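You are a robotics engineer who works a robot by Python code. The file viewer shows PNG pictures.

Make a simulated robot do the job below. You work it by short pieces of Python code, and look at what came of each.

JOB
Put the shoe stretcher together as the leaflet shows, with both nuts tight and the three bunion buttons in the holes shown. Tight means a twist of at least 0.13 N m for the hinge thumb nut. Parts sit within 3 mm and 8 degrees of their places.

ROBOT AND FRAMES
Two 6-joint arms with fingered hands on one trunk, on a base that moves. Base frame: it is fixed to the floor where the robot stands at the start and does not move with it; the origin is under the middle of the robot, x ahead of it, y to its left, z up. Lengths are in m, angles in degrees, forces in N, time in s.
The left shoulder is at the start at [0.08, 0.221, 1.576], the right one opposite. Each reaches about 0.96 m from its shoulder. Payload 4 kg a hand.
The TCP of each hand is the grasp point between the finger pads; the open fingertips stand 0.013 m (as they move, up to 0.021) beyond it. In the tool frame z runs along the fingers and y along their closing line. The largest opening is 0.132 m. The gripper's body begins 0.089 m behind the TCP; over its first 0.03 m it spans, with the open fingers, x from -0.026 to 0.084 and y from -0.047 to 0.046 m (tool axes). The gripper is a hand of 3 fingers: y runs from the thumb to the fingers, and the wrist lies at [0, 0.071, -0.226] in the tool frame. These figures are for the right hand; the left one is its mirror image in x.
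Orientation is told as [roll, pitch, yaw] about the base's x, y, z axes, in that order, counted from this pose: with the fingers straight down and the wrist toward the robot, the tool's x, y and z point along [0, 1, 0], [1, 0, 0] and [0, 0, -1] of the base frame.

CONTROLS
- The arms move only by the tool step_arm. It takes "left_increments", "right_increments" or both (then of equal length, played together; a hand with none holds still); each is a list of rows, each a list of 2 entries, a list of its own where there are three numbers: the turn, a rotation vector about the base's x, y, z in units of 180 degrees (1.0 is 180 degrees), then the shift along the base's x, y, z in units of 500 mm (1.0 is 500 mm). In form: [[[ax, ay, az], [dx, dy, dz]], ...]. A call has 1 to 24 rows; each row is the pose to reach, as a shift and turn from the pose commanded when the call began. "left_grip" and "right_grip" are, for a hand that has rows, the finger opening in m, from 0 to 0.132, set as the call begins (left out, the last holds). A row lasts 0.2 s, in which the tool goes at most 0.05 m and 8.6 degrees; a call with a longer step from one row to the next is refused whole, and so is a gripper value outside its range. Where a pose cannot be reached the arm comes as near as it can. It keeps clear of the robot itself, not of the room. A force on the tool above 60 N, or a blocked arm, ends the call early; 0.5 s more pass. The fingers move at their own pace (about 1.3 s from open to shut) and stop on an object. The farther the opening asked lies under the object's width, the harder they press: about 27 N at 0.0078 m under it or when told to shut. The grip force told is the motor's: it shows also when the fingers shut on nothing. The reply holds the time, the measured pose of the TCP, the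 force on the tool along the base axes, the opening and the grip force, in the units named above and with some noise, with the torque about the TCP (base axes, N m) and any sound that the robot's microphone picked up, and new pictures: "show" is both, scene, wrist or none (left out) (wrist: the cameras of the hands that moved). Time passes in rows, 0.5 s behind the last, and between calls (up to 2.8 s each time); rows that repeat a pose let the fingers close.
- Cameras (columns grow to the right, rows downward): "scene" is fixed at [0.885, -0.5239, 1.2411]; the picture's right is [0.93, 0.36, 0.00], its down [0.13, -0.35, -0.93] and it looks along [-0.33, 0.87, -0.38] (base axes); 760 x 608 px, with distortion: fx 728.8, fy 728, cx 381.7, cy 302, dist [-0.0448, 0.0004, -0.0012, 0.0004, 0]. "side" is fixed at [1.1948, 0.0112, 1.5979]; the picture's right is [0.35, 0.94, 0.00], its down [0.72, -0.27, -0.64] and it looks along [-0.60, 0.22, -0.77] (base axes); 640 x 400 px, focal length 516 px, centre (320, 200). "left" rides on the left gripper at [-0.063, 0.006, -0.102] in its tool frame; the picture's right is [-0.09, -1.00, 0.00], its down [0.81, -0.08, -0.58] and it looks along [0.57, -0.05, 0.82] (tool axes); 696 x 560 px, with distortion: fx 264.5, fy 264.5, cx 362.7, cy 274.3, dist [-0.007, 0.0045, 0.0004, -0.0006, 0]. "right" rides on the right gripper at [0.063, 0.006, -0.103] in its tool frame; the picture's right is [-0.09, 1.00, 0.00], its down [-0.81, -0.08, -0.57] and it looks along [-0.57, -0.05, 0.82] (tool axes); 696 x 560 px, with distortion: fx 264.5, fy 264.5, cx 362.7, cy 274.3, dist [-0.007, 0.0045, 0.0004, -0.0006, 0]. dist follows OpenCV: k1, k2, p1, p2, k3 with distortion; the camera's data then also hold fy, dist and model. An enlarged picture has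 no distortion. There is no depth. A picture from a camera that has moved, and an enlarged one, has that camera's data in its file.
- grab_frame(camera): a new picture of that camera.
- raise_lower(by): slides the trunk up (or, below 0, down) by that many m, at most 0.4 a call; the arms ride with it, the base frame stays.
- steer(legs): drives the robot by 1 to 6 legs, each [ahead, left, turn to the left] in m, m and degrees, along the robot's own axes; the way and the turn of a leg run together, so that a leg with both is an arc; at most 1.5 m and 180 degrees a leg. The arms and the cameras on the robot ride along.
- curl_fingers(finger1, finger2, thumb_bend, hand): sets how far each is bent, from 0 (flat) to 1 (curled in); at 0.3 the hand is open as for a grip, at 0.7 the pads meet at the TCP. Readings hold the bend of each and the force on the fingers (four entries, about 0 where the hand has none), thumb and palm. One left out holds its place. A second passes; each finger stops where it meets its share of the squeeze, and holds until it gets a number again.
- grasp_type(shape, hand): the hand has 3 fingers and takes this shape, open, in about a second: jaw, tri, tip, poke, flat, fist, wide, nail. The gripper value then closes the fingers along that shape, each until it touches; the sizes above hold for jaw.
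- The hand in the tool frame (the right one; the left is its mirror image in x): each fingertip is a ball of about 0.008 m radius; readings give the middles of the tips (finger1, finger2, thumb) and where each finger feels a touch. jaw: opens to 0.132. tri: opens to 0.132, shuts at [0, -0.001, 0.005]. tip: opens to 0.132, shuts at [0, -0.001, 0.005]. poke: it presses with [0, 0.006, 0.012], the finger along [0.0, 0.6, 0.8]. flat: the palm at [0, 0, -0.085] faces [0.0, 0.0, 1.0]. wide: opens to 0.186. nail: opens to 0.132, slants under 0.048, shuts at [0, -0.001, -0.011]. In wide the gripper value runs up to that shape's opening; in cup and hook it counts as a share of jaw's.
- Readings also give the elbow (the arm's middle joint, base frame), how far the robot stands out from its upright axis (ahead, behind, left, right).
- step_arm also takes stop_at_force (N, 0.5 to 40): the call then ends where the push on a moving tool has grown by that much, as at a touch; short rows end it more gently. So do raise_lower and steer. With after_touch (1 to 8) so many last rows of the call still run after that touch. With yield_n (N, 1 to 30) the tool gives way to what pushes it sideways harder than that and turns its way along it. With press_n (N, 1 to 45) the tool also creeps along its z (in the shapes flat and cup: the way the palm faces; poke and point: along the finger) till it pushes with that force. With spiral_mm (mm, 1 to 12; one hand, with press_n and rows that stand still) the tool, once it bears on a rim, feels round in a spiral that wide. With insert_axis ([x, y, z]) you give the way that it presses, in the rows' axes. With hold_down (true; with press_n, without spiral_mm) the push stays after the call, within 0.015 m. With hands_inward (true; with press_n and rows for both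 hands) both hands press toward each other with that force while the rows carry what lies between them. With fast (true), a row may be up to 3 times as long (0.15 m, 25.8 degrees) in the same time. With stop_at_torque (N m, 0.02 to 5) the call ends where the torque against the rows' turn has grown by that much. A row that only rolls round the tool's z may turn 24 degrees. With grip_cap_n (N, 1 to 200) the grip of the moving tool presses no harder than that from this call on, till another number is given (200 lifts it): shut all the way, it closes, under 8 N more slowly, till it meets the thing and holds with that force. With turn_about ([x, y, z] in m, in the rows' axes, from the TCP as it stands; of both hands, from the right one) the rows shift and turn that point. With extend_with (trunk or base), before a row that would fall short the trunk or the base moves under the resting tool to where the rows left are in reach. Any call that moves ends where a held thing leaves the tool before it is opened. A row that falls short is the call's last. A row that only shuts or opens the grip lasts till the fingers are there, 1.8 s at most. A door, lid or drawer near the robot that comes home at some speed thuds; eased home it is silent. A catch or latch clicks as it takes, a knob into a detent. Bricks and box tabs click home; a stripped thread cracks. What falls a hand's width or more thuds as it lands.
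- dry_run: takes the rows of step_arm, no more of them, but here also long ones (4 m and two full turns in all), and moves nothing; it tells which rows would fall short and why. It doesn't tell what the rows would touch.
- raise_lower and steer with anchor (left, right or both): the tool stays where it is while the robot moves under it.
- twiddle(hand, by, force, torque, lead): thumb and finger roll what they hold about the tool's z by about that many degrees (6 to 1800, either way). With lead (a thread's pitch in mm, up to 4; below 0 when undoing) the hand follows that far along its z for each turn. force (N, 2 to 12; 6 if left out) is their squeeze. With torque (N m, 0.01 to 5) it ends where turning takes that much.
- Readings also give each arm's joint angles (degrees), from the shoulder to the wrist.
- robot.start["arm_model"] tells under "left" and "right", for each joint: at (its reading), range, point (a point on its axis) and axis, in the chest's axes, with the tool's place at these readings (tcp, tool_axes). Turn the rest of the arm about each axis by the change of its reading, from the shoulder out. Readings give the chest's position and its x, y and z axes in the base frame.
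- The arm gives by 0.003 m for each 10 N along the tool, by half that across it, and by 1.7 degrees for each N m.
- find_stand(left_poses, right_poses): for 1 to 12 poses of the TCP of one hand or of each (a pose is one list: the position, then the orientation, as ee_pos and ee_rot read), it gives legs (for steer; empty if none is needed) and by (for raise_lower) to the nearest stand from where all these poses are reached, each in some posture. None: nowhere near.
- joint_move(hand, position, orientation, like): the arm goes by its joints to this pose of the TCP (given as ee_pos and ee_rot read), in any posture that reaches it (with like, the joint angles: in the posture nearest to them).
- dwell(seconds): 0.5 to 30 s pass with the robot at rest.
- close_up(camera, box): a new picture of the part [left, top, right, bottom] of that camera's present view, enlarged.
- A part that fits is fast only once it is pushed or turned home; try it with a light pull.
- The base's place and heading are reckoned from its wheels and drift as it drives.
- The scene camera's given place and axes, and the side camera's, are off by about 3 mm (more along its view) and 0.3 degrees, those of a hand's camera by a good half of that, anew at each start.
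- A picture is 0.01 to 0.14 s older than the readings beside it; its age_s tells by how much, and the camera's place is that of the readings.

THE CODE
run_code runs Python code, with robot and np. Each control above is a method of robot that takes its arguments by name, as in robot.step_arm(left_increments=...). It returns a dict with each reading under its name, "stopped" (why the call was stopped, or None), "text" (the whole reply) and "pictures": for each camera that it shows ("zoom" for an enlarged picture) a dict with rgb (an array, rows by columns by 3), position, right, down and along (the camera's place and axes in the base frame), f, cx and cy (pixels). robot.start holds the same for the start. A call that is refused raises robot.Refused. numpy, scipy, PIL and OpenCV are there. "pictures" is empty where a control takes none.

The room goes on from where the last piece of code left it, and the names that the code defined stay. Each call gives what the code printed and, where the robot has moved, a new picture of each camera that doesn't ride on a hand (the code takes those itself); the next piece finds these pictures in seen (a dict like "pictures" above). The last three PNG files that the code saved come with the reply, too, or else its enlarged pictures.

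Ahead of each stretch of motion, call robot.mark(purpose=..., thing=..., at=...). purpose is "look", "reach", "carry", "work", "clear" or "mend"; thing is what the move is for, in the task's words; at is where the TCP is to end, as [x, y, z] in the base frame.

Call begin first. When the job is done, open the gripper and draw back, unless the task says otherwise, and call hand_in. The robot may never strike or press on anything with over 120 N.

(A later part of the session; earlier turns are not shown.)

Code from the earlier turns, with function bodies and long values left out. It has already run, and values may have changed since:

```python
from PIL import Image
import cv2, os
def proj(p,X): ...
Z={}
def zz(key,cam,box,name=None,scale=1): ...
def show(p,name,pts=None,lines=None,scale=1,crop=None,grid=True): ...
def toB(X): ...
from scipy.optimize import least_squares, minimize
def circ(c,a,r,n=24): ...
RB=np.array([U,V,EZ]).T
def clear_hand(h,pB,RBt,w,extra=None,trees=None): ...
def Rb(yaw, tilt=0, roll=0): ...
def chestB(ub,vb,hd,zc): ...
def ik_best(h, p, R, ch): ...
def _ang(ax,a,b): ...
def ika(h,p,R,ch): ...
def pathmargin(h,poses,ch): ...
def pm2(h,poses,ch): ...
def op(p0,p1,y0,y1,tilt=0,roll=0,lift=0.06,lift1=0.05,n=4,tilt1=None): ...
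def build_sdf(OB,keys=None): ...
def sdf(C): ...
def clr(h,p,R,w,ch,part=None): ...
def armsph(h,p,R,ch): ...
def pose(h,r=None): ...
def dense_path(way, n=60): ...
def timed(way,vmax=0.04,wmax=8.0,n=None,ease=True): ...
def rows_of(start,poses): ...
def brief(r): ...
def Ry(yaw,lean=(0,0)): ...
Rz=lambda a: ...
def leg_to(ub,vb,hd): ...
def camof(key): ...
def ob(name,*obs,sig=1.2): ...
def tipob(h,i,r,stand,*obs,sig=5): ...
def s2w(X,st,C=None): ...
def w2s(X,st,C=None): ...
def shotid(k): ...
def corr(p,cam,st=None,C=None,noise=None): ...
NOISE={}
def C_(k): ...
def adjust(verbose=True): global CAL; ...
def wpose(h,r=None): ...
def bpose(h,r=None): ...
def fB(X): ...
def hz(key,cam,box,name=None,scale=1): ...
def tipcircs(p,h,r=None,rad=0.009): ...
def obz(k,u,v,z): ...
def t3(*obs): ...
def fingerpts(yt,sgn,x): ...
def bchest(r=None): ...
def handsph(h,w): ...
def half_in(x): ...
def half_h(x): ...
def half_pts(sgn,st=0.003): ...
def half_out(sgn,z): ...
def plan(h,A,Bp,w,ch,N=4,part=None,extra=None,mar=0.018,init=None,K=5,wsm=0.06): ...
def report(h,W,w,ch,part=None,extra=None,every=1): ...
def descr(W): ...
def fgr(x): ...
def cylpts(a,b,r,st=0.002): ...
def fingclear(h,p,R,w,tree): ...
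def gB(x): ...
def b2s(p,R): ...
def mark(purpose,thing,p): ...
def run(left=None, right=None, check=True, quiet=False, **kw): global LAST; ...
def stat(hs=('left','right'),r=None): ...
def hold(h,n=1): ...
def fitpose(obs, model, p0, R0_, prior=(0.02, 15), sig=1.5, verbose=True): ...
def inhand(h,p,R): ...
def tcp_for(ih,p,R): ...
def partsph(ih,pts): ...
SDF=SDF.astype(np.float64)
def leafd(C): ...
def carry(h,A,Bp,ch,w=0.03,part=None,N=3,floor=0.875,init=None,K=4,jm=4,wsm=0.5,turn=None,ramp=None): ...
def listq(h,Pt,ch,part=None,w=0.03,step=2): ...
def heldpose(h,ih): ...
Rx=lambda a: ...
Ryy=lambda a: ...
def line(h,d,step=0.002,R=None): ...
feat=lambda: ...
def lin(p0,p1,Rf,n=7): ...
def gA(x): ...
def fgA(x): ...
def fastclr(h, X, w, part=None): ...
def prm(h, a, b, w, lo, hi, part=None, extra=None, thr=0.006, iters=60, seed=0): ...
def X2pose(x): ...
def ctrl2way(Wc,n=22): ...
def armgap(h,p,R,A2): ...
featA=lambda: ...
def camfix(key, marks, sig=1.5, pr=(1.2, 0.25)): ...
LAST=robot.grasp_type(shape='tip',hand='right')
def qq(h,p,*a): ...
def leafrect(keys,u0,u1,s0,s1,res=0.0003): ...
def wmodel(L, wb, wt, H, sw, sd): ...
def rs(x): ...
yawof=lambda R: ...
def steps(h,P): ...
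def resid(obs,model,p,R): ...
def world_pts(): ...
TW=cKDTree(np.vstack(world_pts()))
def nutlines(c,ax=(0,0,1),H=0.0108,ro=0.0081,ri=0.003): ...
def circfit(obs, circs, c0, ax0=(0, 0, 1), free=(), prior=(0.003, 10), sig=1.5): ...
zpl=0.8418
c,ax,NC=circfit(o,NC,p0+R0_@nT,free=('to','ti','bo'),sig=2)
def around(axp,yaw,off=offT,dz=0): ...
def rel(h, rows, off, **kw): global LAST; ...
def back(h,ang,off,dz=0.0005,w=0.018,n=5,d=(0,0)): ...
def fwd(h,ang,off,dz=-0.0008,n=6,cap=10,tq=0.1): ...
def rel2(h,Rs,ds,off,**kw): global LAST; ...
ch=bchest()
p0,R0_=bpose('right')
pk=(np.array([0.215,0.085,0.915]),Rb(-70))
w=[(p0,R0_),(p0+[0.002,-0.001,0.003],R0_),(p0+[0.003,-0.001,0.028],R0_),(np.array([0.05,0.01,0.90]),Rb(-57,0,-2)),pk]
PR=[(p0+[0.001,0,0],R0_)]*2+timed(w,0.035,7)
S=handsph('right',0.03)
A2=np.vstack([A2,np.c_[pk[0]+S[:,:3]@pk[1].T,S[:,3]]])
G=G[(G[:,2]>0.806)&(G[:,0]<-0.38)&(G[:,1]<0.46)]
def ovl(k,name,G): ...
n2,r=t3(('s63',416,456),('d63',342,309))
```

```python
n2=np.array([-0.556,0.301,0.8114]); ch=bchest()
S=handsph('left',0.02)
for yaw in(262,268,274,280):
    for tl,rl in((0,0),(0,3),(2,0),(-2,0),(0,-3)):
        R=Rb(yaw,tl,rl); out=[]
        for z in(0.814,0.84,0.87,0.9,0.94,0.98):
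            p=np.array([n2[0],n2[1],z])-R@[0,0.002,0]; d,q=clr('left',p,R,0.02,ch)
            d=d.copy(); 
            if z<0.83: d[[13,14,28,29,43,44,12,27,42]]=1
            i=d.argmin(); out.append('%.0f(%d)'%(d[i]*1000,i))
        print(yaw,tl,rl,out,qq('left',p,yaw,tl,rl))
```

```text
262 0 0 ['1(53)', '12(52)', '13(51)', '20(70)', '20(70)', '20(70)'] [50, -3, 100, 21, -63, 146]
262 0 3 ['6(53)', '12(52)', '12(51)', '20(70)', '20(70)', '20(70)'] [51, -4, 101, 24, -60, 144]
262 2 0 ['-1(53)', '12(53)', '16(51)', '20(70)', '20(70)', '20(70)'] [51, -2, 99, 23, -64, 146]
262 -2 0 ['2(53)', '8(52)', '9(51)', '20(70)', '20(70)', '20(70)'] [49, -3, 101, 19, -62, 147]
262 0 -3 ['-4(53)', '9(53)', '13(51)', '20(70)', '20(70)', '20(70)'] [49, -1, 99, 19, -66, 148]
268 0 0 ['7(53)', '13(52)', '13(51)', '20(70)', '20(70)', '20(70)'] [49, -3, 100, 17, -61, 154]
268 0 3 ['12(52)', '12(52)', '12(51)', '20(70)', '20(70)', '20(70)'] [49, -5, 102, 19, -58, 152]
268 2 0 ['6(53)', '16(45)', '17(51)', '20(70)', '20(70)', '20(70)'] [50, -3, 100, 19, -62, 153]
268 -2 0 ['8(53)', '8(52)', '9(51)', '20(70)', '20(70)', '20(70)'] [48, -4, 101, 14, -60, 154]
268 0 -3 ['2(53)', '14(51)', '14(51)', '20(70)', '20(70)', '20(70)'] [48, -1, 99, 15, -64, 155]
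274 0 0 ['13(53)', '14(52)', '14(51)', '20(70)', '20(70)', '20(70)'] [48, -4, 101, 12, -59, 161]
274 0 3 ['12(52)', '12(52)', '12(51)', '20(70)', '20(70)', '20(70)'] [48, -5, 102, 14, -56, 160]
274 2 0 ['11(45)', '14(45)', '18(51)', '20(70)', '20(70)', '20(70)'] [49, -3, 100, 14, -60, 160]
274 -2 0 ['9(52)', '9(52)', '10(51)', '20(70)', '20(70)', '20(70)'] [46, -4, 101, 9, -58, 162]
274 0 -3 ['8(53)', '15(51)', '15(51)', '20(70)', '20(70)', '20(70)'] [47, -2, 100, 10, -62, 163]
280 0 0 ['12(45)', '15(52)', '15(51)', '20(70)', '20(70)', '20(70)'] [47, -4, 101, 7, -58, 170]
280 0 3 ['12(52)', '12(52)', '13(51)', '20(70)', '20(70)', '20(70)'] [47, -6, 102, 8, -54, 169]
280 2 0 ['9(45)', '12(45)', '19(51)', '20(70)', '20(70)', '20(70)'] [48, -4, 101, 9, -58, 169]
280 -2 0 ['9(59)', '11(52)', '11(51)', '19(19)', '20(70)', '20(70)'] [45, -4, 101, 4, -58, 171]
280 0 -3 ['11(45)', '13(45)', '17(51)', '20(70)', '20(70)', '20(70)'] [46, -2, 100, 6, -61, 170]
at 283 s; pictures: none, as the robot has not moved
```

```python
R2=Rb(274); gN2=np.array([n2[0],n2[1],0.8138])-R2@[0,0.002,0]
p0,R0_=bpose('left')
w=[(p0,R0_),(np.array([-0.50,0.225,1.02]),Rb(222)),(np.array([-0.548,0.28,1.0]),Rb(256)),(np.array([-0.558,0.30,0.95]),Rb(271)),(gN2+[-0.001,0,0.09],R2),(gN2+[0,0,0.034],R2)]
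PL=timed(w,0.022,7.5); listq('left',PL,ch,w=0.021,step=1); print(steps('left',PL))
if min(clr('left',p,R,0.021,ch)[0].min() for p,R in PL)>0.011:
    mark('reach','second thumb nut',gN2)
    run(left=PL,left_grip=0.021,grip_cap_n=8)
    hz('l64','left',[0,0,696,560],'a.png'); hz('l64z','left',[270,130,470,330],'b.png'); zz('s64','scene',[385,215,475,290],'c.png')
```

```text
0 [-0.456  0.174  1.025] yaw -172 [-0.  0.] [  48.  -14.  118.   42. -109.   90.] low 1.011 clr 0.020
1 [-0.463  0.183  1.024] yaw -166 [-0.  0.] [  49.  -14.  118.   41. -106.   94.] low 1.010 clr 0.020
2 [-0.472  0.193  1.024] yaw -159 [-0.  0.] [  50.  -13.  117.   41. -102.   99.] low 1.010 clr 0.020
3 [-0.482  0.204  1.023] yaw -152 [-0.  0.] [ 50. -12. 116.  40. -97. 103.] low 1.009 clr 0.020
4 [-0.491  0.215  1.021] yaw -145 [-0.  0.] [ 51. -11. 115.  39. -93. 108.] low 1.007 clr 0.020
5 [-0.501  0.226  1.02 ] yaw -137 [-0.  0.] [ 51. -11. 114.  37. -89. 113.] low 1.006 clr 0.020
6 [-0.511  0.237  1.018] yaw -130 [-0.  0.] [ 52. -10. 113.  36. -85. 118.] low 1.004 clr 0.020
7 [-0.523  0.249  1.015] yaw -123 [-0.  0.] [ 52.  -9. 112.  33. -81. 124.] low 1.001 clr 0.020
8 [-0.534  0.261  1.011] yaw -116 [-0.  0.] [ 52.  -7. 110.  31. -76. 130.] low 0.997 clr 0.020
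9 [-0.543  0.273  1.005] yaw -109 [-0.  0.] [ 52.  -6. 108.  27. -72. 136.] low 0.991 clr 0.020
10 [-0.55   0.284  0.996] yaw -102 [-0.  0.] [ 51.  -5. 105.  23. -67. 143.] low 0.982 clr 0.020
11 [-0.555  0.293  0.978] yaw -96 [-0.  0.] [ 50.  -4. 101.  20. -62. 148.] low 0.964 clr 0.020
12 [-0.558  0.299  0.958] yaw -91 [-0.  0.] [ 49.  -4.  97.  17. -57. 153.] low 0.944 clr 0.020
13 [-0.558  0.301  0.937] yaw -88 [-0. -0.] [ 48.  -3.  93.  15. -53. 156.] low 0.923 clr 0.020
14 [-0.557  0.303  0.916] yaw -87 [-0. -0.] [ 48.  -3.  89.  15. -49. 157.] low 0.902 clr 0.020
15 [-0.557  0.303  0.895] yaw -86 [-0. -0.] [ 48.  -2.  85.  15. -45. 157.] low 0.881 clr 0.020
16 [-0.557  0.303  0.874] yaw -86 [-0. -0.] [ 48.  -1.  81.  16. -42. 156.] low 0.860 clr 0.015
17 [-0.556  0.303  0.857] yaw -86 [-0. -0.] [ 48.  -0.  77.  16. -39. 155.] low 0.843 clr 0.014
18 [-0.556  0.303  0.848] yaw -86 [-0. -0.] [ 48.   0.  74.  17. -37. 154.] low 0.834 clr 0.014
[0.021 7.174]
t 287.5 stopped: None
  left [-0.5572  0.3028  0.8481] yaw -85.6 lean [-0.002 -0.   ] F [ 0.3  0.7 -0.5] M [-0.01 -0.02  0.05] w 0.0209 g 0.1 q [ 48.  -1.  76.  17. -37. 154.]
at 288 s; pictures: scene, side, a.png, b.png, c.png
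```

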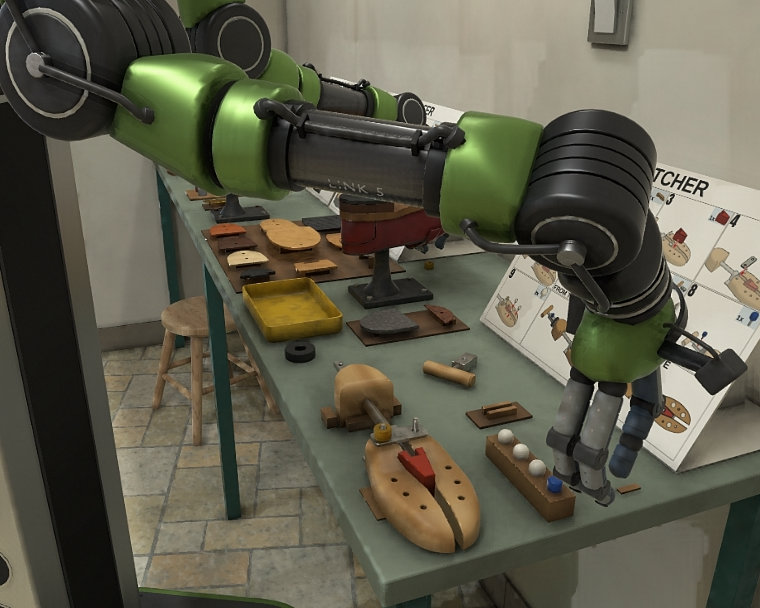

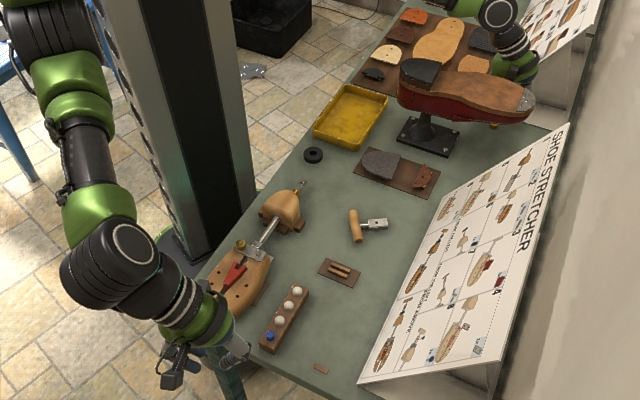

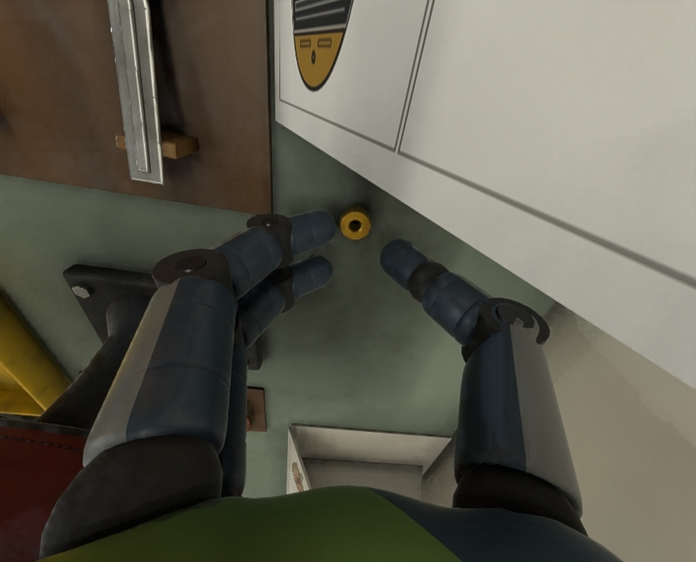

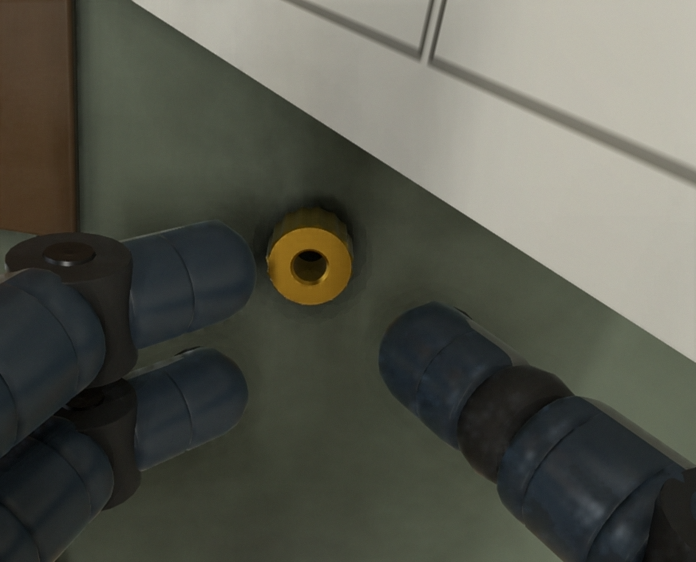

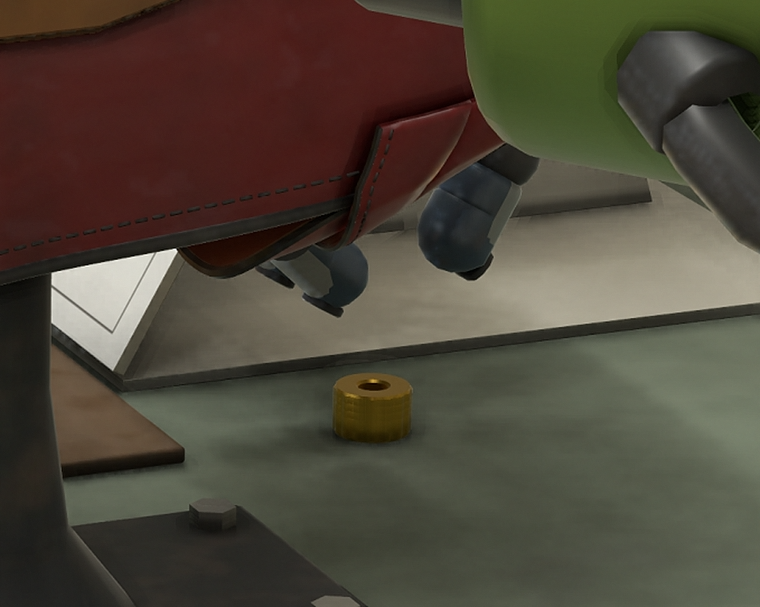

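```python
a=obz('l64z',310,266,0.8114); print(a, t3(('l64z',310,266),('s64',374,384)))
E=[fB(np.array([-0.601,0.264+0.579*(z-0.801),z])) for z in np.linspace(0.801,0.93,14)]
show(C_('l64'),'a.png',lines=[E]); T,cs=tipcircs(C_('s64'),'left',rad=0.0083); show(C_('s64'),'b.png',lines=cs); print([toB(t).round(4) for t in T])
zz('d64','side',[470,30,600,135],'c.png')
```

```text
[-0.5569  0.3013  0.8114] (array([-0.5569,  0.3016,  0.8117]), [0.3, 0.3])
[array([-0.5675,  0.2837,  0.843 ]), array([-0.5444,  0.2847,  0.843 ]), array([-0.5596,  0.3226,  0.8445])]
at 288 s; pictures: a.png, b.png, c.png
```

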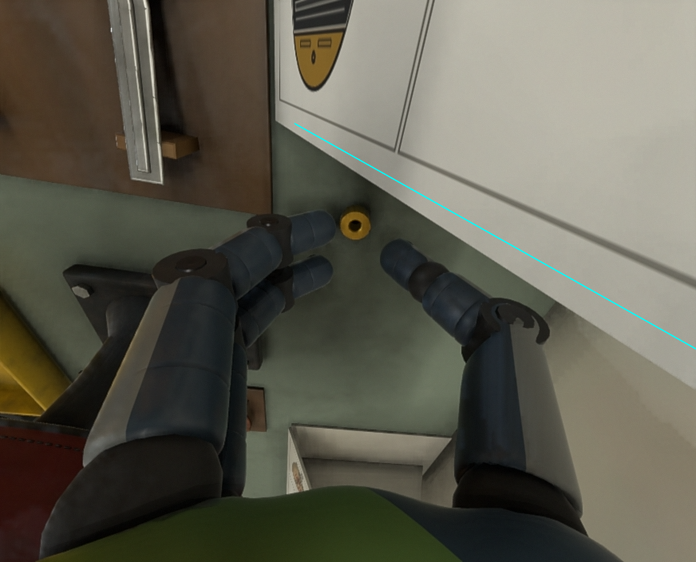

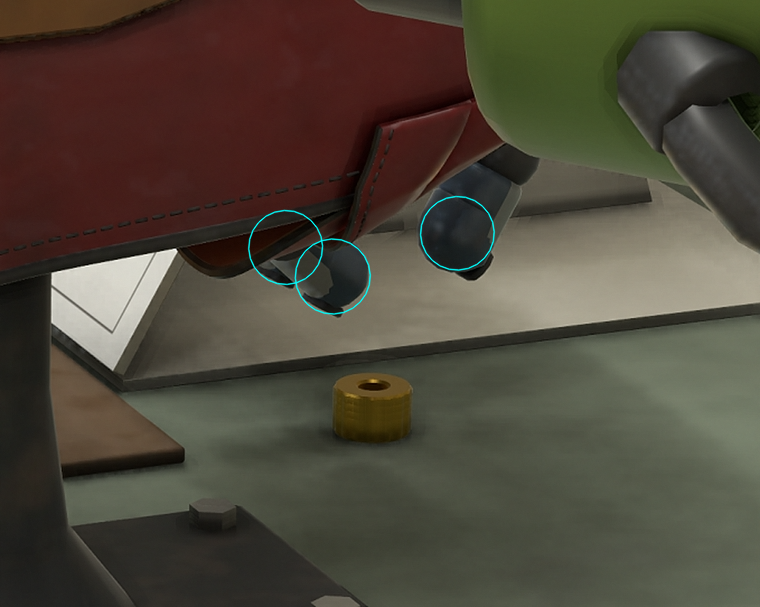

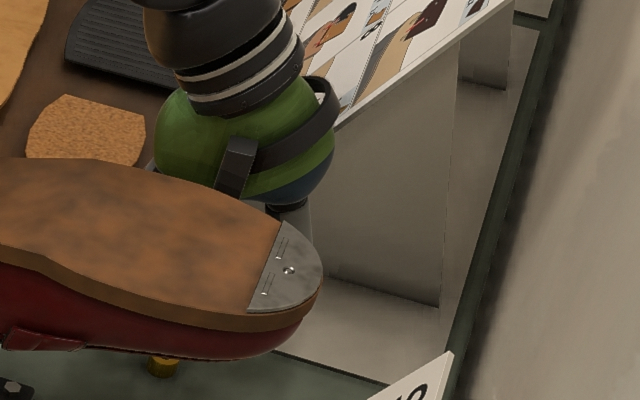

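```python
print(t3(('l64',275,120),('s64',114,372)))
obsE=[('l64',275,120),('l64',450,236),('l64',600,334),('l64',690,392),('s64',114,372),('s64',170,250),('d64',337,123),('d64',420,62),('d64',505,0)]
def rE(x):
    E=fB(np.zeros(3))+np.array([[x[0],x[1]+x[2]*(z-0.801),z] for z in np.linspace(0.79,1.08,300)])@RB.T; r=[]
    for k,u,v in obsE:
        c=C_(k); Em=E[(E-c['position'])@np.array(c['along'])>0.02]; q=proj(c,Em); i=np.argmin(((q[:-1]-[u,v])**2).sum(1)); d=q[i+1]-q[i]; r.append(np.cross(d,np.array([u,v])-q[i])/np.linalg.norm(d))
    return np.array(r)
s=least_squares(rE,[-0.601,0.26,0.579],x_scale=[1e-3,1e-3,1e-2]); print(s.x.round(4),s.fun.round(1))
uE,v0,sl=s.x
def ld2(C):
    dn=((v0+sl*(C[:,2]-0.801))-C[:,1])/np.hypot(1,sl); du=np.maximum(0,C[:,0]-uE); return np.where(dn>0,np.hypot(dn,du),du)
S=handsph('left',0.021)
for yaw,rl in((274,0),(278,0),(281,0),(278,2)):
    R=Rb(yaw,0,rl); p=np.array([-0.5569,0.3014,0.8138])-R@[0,0.002,0]; d=ld2(p+S[:,:3]@R.T)-S[:,3]; print(yaw,rl,d.min().round(4),d.argmin(),qq('left',p,yaw,0,rl),clr('left',p+[0,0,0.02],R,0.021,ch)[0].min().round(4))
```

```text
(array([-0.6012,  0.2564,  0.8059]), [0.4, 0.4])
[-0.6009  0.2526  0.5738] [-1.4  0.2  0.4 -0.1  4.  -4.6 -0.5  0.3  1.5]
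274 0 0.0102 53 [48, 3, 65, 20, -31, 150] 0.0145
278 0 0.0119 45 [47, 3, 65, 15, -29, 158] 0.0142
281 0 0.0108 45 [46, 3, 65, 10, -29, 165] 0.0132
278 2 0.0127 45 [47, 2, 66, 17, -27, 156] 0.0139
at 288 s; pictures: none, as the robot has not moved
```

```python
R1=Rb(277); tg=np.array([-0.5569,0.3014,0.818])-R1@[0,0.002,0]
P=timed([bpose('left'),(tg,R1)],0.005,3,ease=False)+[(tg-[0,0,d],R1) for d in(0.002,0.0035,0.005,0.006,0.007)]
run(left=P,stop_at_force=2)
print(LAST['left_fingertips'],LAST['left_finger forces'])
hz('l65','left',[270,150,470,350],'a.png'); zz('s65','scene',[400,235,460,285],'b.png')
```

```text
t 290.3 stopped: stopped in row 12 (left hand): the force on the tool changed by as much as was asked; the commanded pose now lies on the row's line, as far along as the tool got
  left [-0.556   0.3033  0.8142] yaw -83.2 lean [-0.002  0.005] F [0.3 0.4 0.9] M [ 0.03  0.   -0.01] w 0.0211 g 0.1 q [ 47.   2.  66.  16. -30. 156.]
  > stopped in row 12 (left hand): the force on the tool changed by as much as was asked; the commanded pose now lies on the row's line, as far along as the tool got
[[-0.0118, 0.0182, 0.0051], [0.0114, 0.019, 0.0051], [-0.0009, -0.02, 0.0036]] [0.0, 0.2, 0.0, 0.0, 0.4, 0.0]
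at 290 s; pictures: scene, side, a.png, b.png
```

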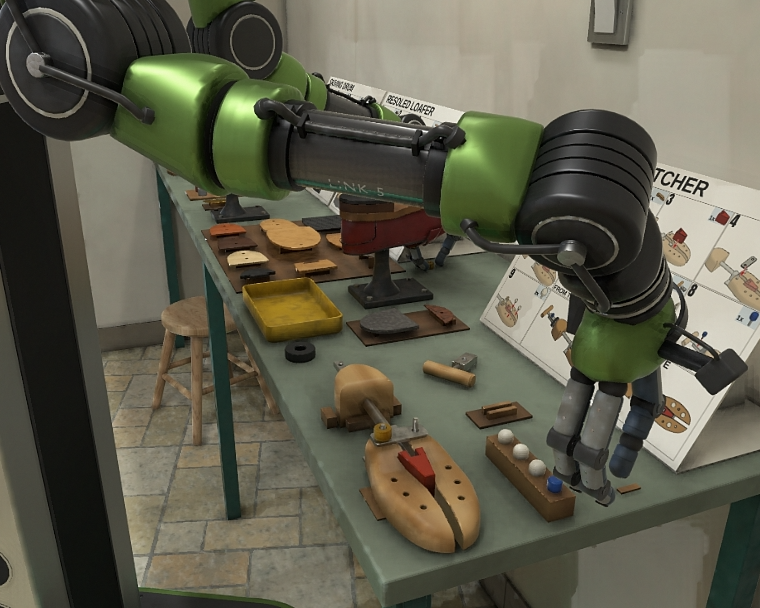

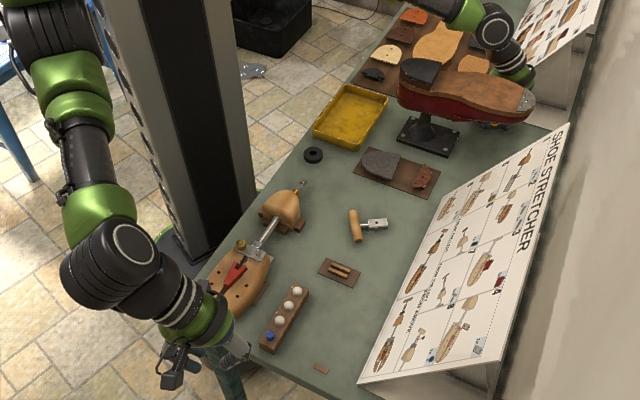

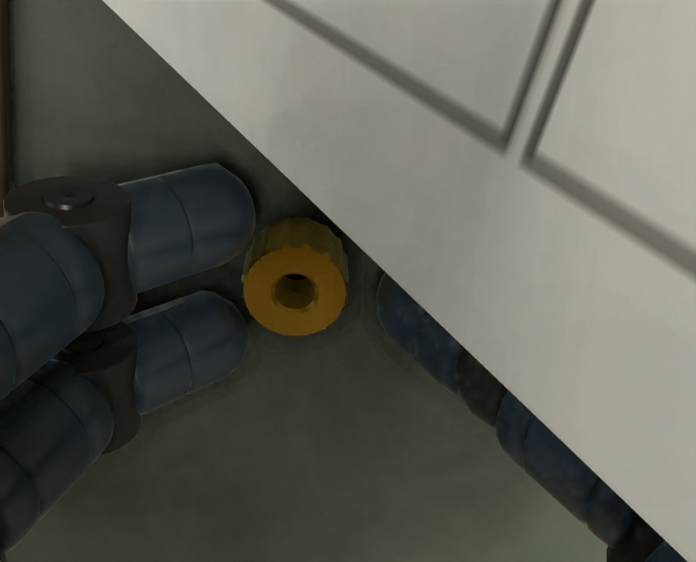

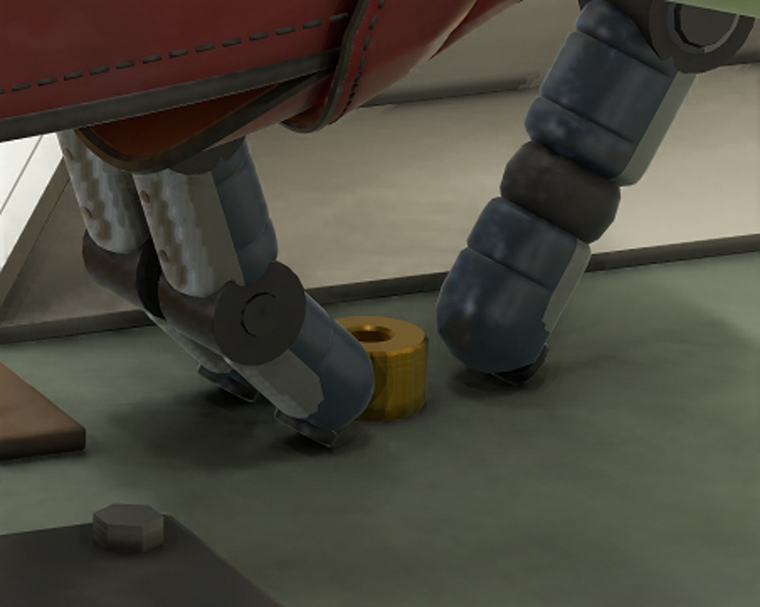

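```python
p0,R0_=bpose('left')
run(left=[(p0+[0,0,-0.0008],R0_)]*5,left_grip=0.0,grip_cap_n=8)
print(LAST['left_fingertips'],LAST['left_finger forces'],LAST.get('left_touch'))
hz('l66','left',[300,200,420,320],'a.png'); zz('s66','scene',[410,245,450,277],'b.png')
pA,r1=t3(('s62',242,197),('d62',322,11)); pB,r2=t3(('s62',506,146),('d62',396,42)); print(pA,pB,r1,r2)
ch=bchest()
for z in(0.857,0.875): print([(y,qq('left',[pB[0],pB[1],z],y)) for y in(-30,0,20,40,62,90,160)])
```

```text
t 291.9 stopped: None
  left [-0.5564  0.3023  0.8144] yaw -83.2 lean [ 0.002 -0.002] F [0.  0.5 2.8] M [ 0.03 -0.03  0.01] w 0.0095 g 8.1 q [ 47.   2.  66.  16. -30. 156.]
[[-0.0119, 0.0119, 0.0051], [0.0122, 0.0117, 0.0048], [-0.0005, -0.0127, 0.0036]] [4.9, 3.6, 0.1, 0.1, 8.3, 0.0] [[-0.0076, 0.0083, 0.0075], [0.0086, 0.007, 0.0041], [0.0002, -0.0084, 0.0055]]
[ 0.0011 -0.0121  0.8562] [0.0009 0.0235 0.8561] [0.5, 0.5] [0.0, 0.0]
[(-30, [-52, 27, 39, -25, -97, -37]), (0, [-48, 33, 29, -9, -100, -13]), (20, [-45, 34, 27, 2, -100, 3]), (40, [-43, 31, 31, 13, -100, 18]), (62, [-40, 27, 39, 25, -98, 36]), (90, [-38, 20, 50, 36, -89, 58]), (160, [-40, 5, 70, 35, -49, 120])]
[(-30, [-52, 24, 47, -25, -102, -39]), (0, [-48, 29, 39, -9, -107, -14]), (20, [-45, 29, 38, 2, -107, 3]), (40, [-43, 28, 40, 14, -106, 20]), (62, [-40, 24, 46, 25, -102, 38]), (90, [-38, 18, 56, 36, -93, 61]), (160, [-40, 4, 75, 34, -52, 123])]
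at 292 s; pictures: scene, side, a.png, b.png
```

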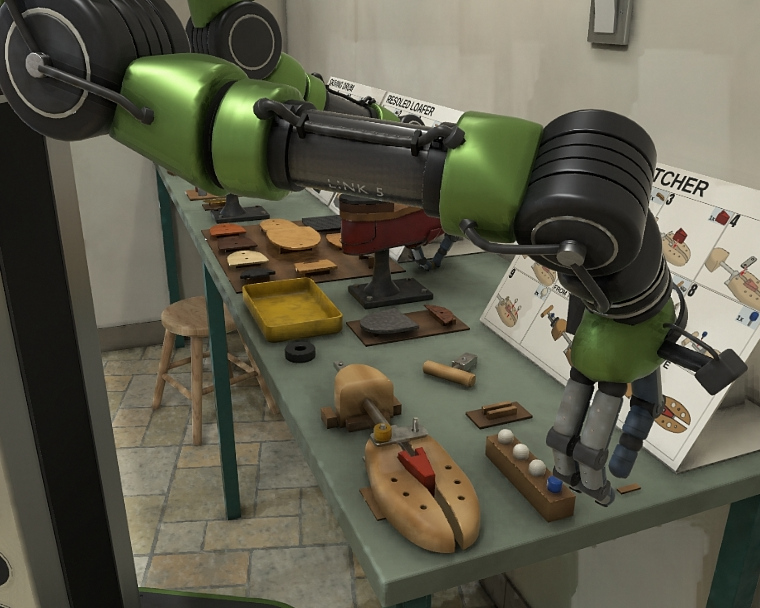

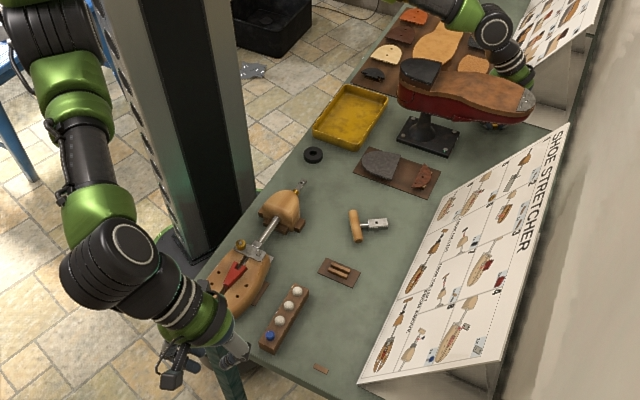

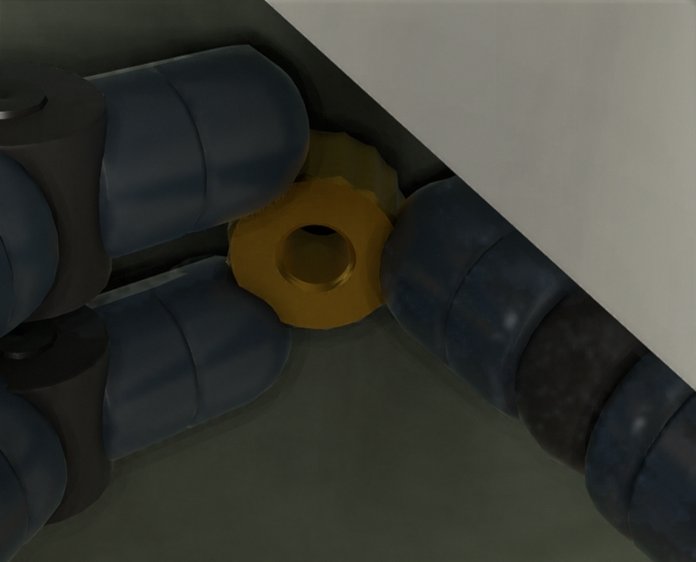

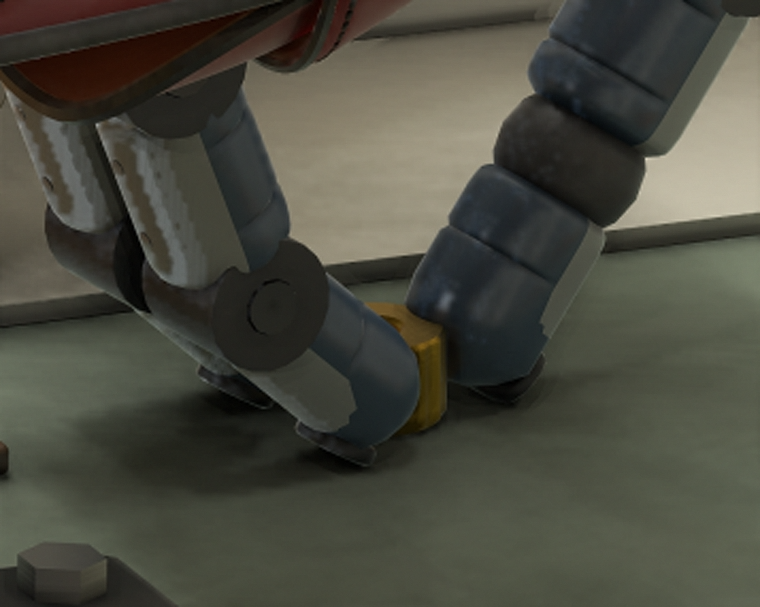

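```python
print([(y,qq('left',[pB[0],pB[1],0.857],y)) for y in(170,180,190,200)])
p0,R0_=bpose('left'); nTL=np.array([-0.0005,0.0023,0.0027]); R2=Rb(60); hv=np.array([pB[0],pB[1],0.8561+0.0114+0.0045])-R2@nTL
w=[(p0,R0_),(p0+[0,0,0.01],R0_),(p0+[-0.001,0,0.06],R0_),(np.array([-0.558,0.30,0.94]),Rb(272)),(np.array([-0.548,0.28,1.0]),Rb(256)),(np.array([-0.50,0.235,1.02]),Rb(224)),(np.array([-0.42,0.19,1.018]),Rb(192)),(np.array([-0.31,0.14,0.975]),Rb(152)),(np.array([-0.17,0.085,0.92]),Rb(108)),(np.array([-0.05,0.04,0.895]),Rb(72)),(hv+[-0.004,0,0.008],Rb(61)),(hv,R2)]
PL=timed(w,0.04,8.2); print(len(PL),steps('left',PL)); listq('left',PL,ch,w=0.01,step=2); print(min(fingclear('left',p,R,0.01,TW) for p,R in PL[:-2]))
A2,_=armsph('right',*bpose('right'),ch); S=handsph('right',0.03); A2=np.vstack([A2,np.c_[bpose('right')[0]+S[:,:3]@bpose('right')[1].T,S[:,3]]]); print(min(armgap('left',p,R,A2) for p,R in PL))
```

```text
[(170, [-41, 4, 72, 29, -44, 133]), (180, [-43, 3, 73, 20, -39, 149]), (190, [-45, 3, 73, 8, -36, 167]), (200, [-47, 3, 73, -4, -36, -173])]
31 [0.039 8.092]
0 [-0.556  0.302  0.832] yaw -83 [ 0. -0.] [ 47.   1.  71.  15. -33. 157.] low 0.818 clr 0.014
2 [-0.558  0.302  0.903] yaw -85 [ 0. -0.] [ 48.  -3.  87.  14. -46. 158.] low 0.889 clr 0.020
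4 [-0.554  0.291  0.98 ] yaw -97 [-0.  0.] [ 50.  -5. 102.  21. -63. 147.] low 0.966 clr 0.020
6 [-0.538  0.268  1.009] yaw -113 [-0.  0.] [ 52.  -7. 109.  29. -75. 132.] low 0.995 clr 0.020
8 [-0.513  0.245  1.019] yaw -129 [-0.  0.] [ 51.  -9. 113.  35. -84. 120.] low 1.005 clr 0.020
10 [-0.48   0.222  1.02 ] yaw -145 [-0.  0.] [ 49. -11. 115.  39. -92. 109.] low 1.006 clr 0.020
12 [-0.438  0.199  1.019] yaw -161 [-0.  0.] [ 43. -14. 117.  40. -98. 101.] low 1.005 clr 0.020
14 [-0.395  0.178  1.013] yaw -178 [-0.  0.] [  35.  -15.  117.   41. -103.   94.] low 0.999 clr 0.020
16 [-0.351  0.158  0.994] yaw 166 [-0.  0.] [  26.  -16.  115.   41. -104.   87.] low 0.980 clr 0.020
18 [-0.304  0.138  0.973] yaw 150 [-0. -0.] [  15.  -15.  110.   40. -105.   80.] low 0.959 clr 0.020
20 [-0.254  0.117  0.951] yaw 134 [-0. -0.] [   3.  -13.  105.   38. -105.   75.] low 0.937 clr 0.020
22 [-0.202  0.097  0.93 ] yaw 118 [-0. -0.] [  -9.   -8.   97.   37. -106.   69.] low 0.916 clr 0.020
24 [-0.149  0.077  0.915] yaw 102 [-0. -0.] [ -19.   -2.   88.   35. -107.   62.] low 0.901 clr 0.020
26 [-0.097  0.058  0.905] yaw 85 [-0. -0.] [ -28.    5.   78.   32. -109.   54.] low 0.891 clr 0.020
28 [-0.038  0.035  0.893] yaw 69 [-0. -0.] [ -36.   15.   63.   28. -108.   45.] low 0.879 clr 0.020
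30 [-0.001  0.022  0.875] yaw 60 [-0. -0.] [ -40.   24.   46.   24. -103.   37.] low 0.861 clr 0.020
0.032580849354307016
0.0847681244866944
at 292 s; pictures: none, as the robot has not moved
```

```python
mark('carry','second thumb nut',hv-[0,0,0.016])
P1=[(p0+[0,0,0.005],R0_)]+PL[:9]
run(left=P1)
if LAST['stopped'] is None and LAST['left_gripper_width']>0.005:
    run(left=PL[9:])
hz('l67','left',[280,150,460,330],'c.png'); hz('l67z','left',[320,215,390,285],'a.png'); zz('s67z','scene',[397,392,433,422],'b.png'); zz('d67','side',[215,215,295,275])
```

```text
t 294.4 stopped: None
  left [-0.5139  0.245   1.0178] yaw -129.1 lean [ 0.002 -0.006] F [-1.5 -0.6 -1.6] M [-0.05  0.03 -0.03] w 0.0092 g 8.4 q [ 51. -10. 114.  35. -84. 120.]
t 299.4 stopped: None
  left [0.0002 0.021  0.875 ] yaw 60.1 lean [ 0.001 -0.005] F [ 0.4 -0.1  0. ] M [-0.01 -0.03  0.03] w 0.0099 g 8.2 q [ -41.   24.   47.   24. -103.   37.]
at 299 s; pictures: scene, side, c.png, a.png, b.png
```

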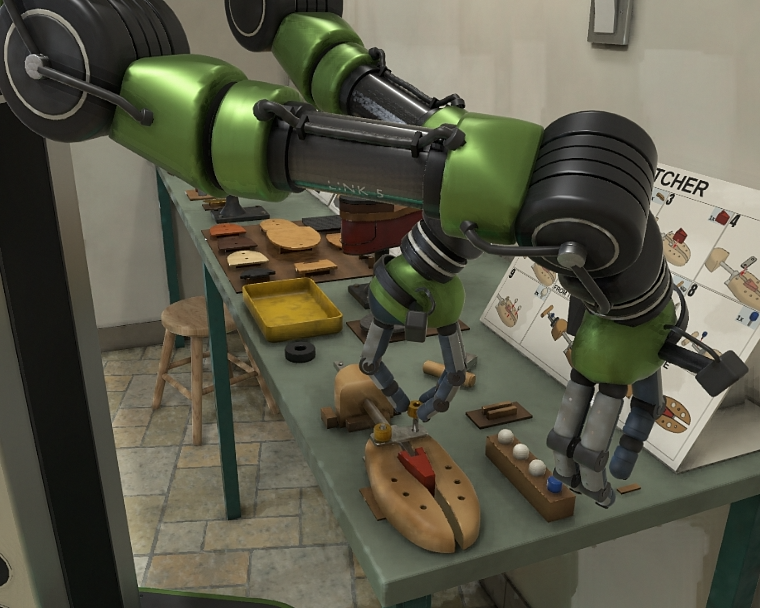

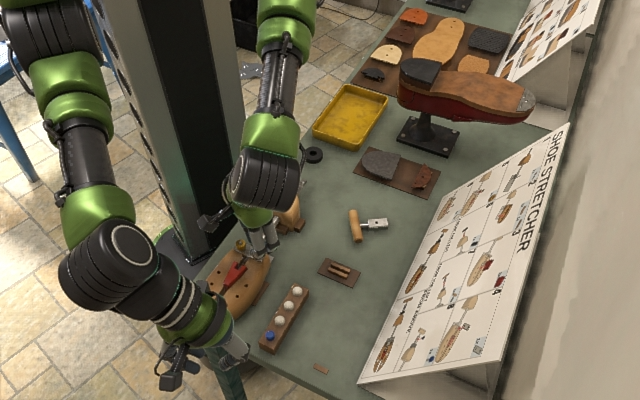

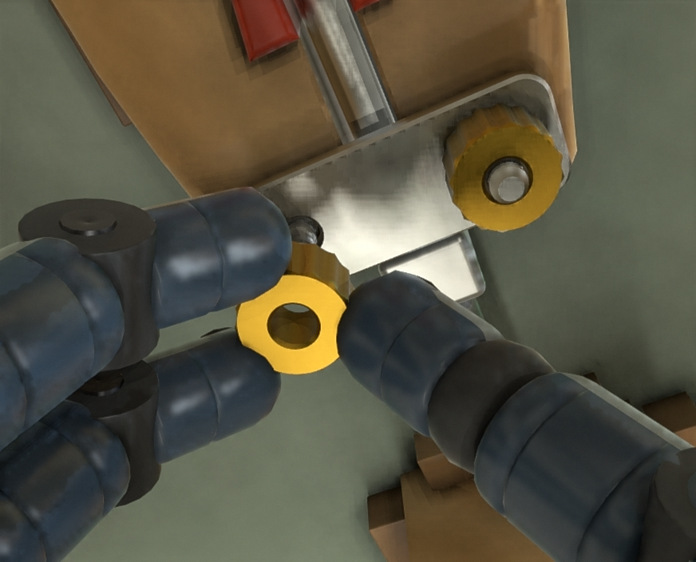

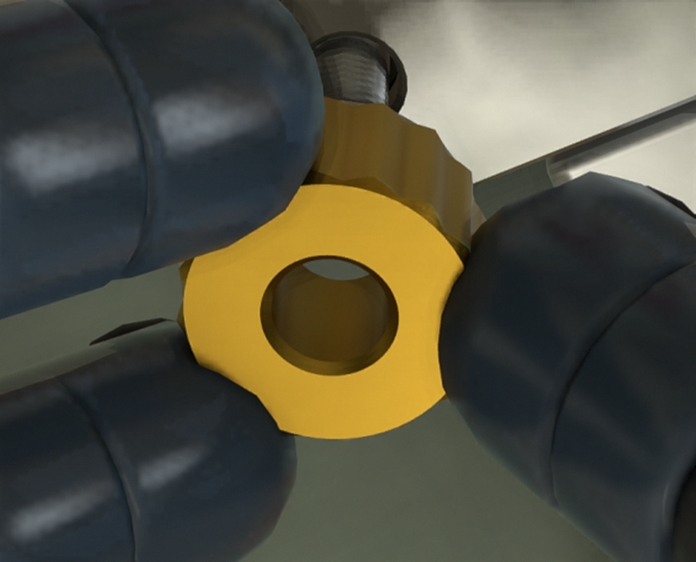

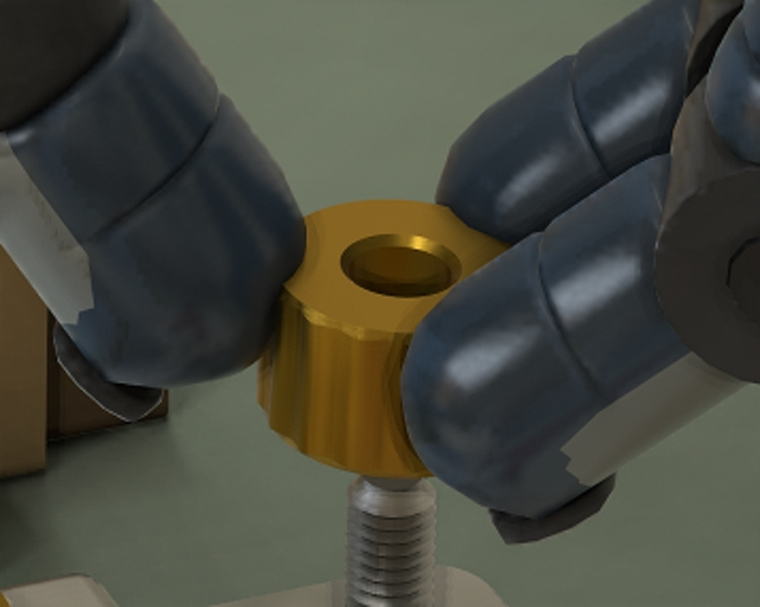

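```python
camfix('l67',[((pA[0],pA[1],0.8561),510,188),((pB[0],pB[1],zpl),304,232),((0.0321,0.0185,0.8418),249,61)],sig=2); NOISE[shotid('l67z')]=NOISE[shotid('l67')]
o=[('l67z','ti',[(260,314),(329,255),(398,317),(330,376),(279,273),(379,274),(378,358),(280,357)]),('l67z','to',[(301,185),(350,186),(400,203),(440,232),(464,265),(445,395),(400,426),(340,439),(282,432),(198,362),(184,320),(192,262)]),
('l67z','bi',[(304,265),(320,277),(340,280),(370,273)]),('l67z','bo',[(327,98),(382,103),(434,130),(471,171)]),
('s67z','to',[(306,215),(345,203),(390,200),(435,204),(287,292),(320,314),(365,329),(410,333),(490,235)]),('s67z','ti',[(341,263),(365,240),(400,234),(440,243),(461,268),(440,291),(400,297),(360,287)]),('s67z','bo',[(259,405),(272,435),(308,457),(350,473),(400,478)])]
NC['bo']=(0.0091,-0.0109); NC['bi']=(0.003,-0.0107)
p0,R0_=bpose('left'); c,ax,NC2=circfit(o,NC,p0+R0_@nTL,sig=2)
cb=c-ax*0.0114; print('bottom',cb.round(4),'pB',pB.round(4),'tool',(R0_.T@(c-p0)).round(4),(R0_.T@ax).round(3))
for k,f in(('l67z','a.png'),('s67z','b.png')):
    show(C_(k),f,lines=[circ(fB(c+ax*h),RB@ax,r) for r,h in NC.values()]+[[fB(np.array([pB[0],pB[1],z])) for z in(zpl,c[2])],circ(fB(np.array([pB[0],pB[1],zpl])),[0,0,1],0.003),circ(fB(np.array([pB[0],pB[1],0.8561])),[0,0,1],0.002)])
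```

```text
shot [ 0.27  0.78 -1.06 -0.14  0.06 -0.08] res 2.2
c [0.0003 0.0247 0.8712] ax [0.055 0.015 0.998] {} sd [0.06 0.04 0.06 0.32 0.36] res 7.8
bottom [-0.0003  0.0246  0.8599] pB [0.0009 0.0235 0.8561] tool [0.0017 0.0034 0.0038] [-0.037  0.044 -0.998]
at 299 s; pictures: a.png, b.png
```

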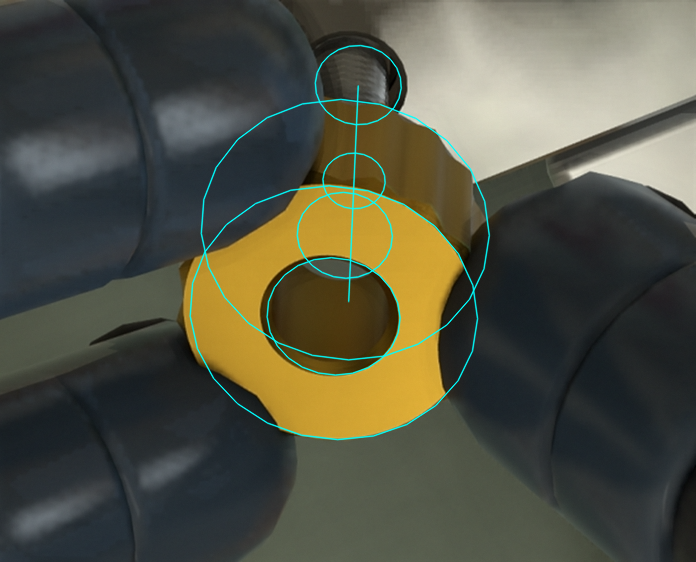

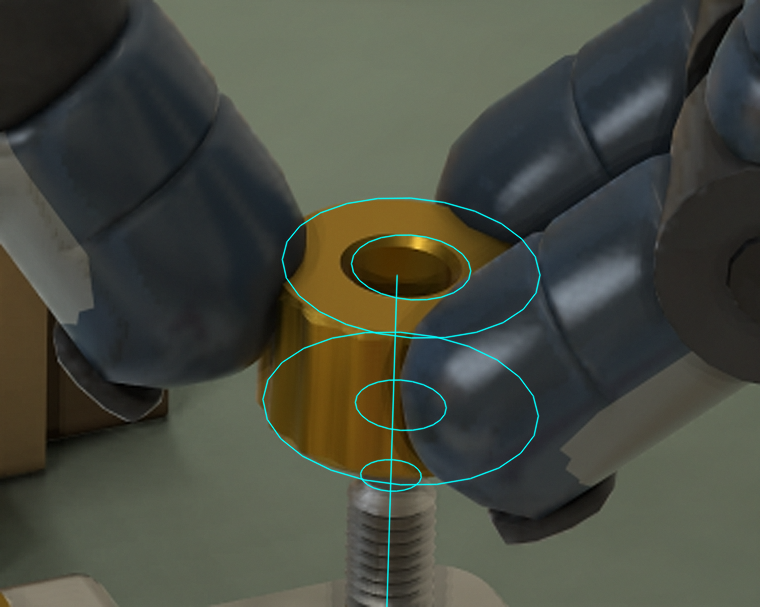

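```python
p0,R0_=bpose('left'); d=np.array([0.001,-0.0007,0])
P=[(p0+d*0.8+[0,0,-0.001],R0_),(p0+d+[0,0,-0.002],R0_)]+[(p0+d+[0,0,-z],R0_) for z in np.arange(0.0035,0.0155,0.0015)]
run(left=P,stop_at_force=3)
print('nut bottom z',0.8599+bpose('left')[0][2]-p0[2])
hz('l68z','left',[320,215,390,285],'a.png'); zz('s68z','scene',[397,397,433,427],'b.png')
```

```text
t 301.4 stopped: stopped in row 8 (left hand): the force on the tool changed by as much as was asked; the commanded pose now lies on the row's line, as far along as the tool got
  left [0.0037 0.0202 0.869 ] yaw 60.1 lean [ 0.001 -0.002] F [0.6 1.1 1.1] M [-0.02  0.01  0.  ] w 0.0074 g 8.1 q [ -41.   26.   43.   24. -101.   36.]
  > stopped in row 8 (left hand): the force on the tool changed by as much as was asked; the commanded pose now lies on the row's line, as far along as the tool got
nut bottom z 0.8539
at 301 s; pictures: scene, side, a.png, b.png
```

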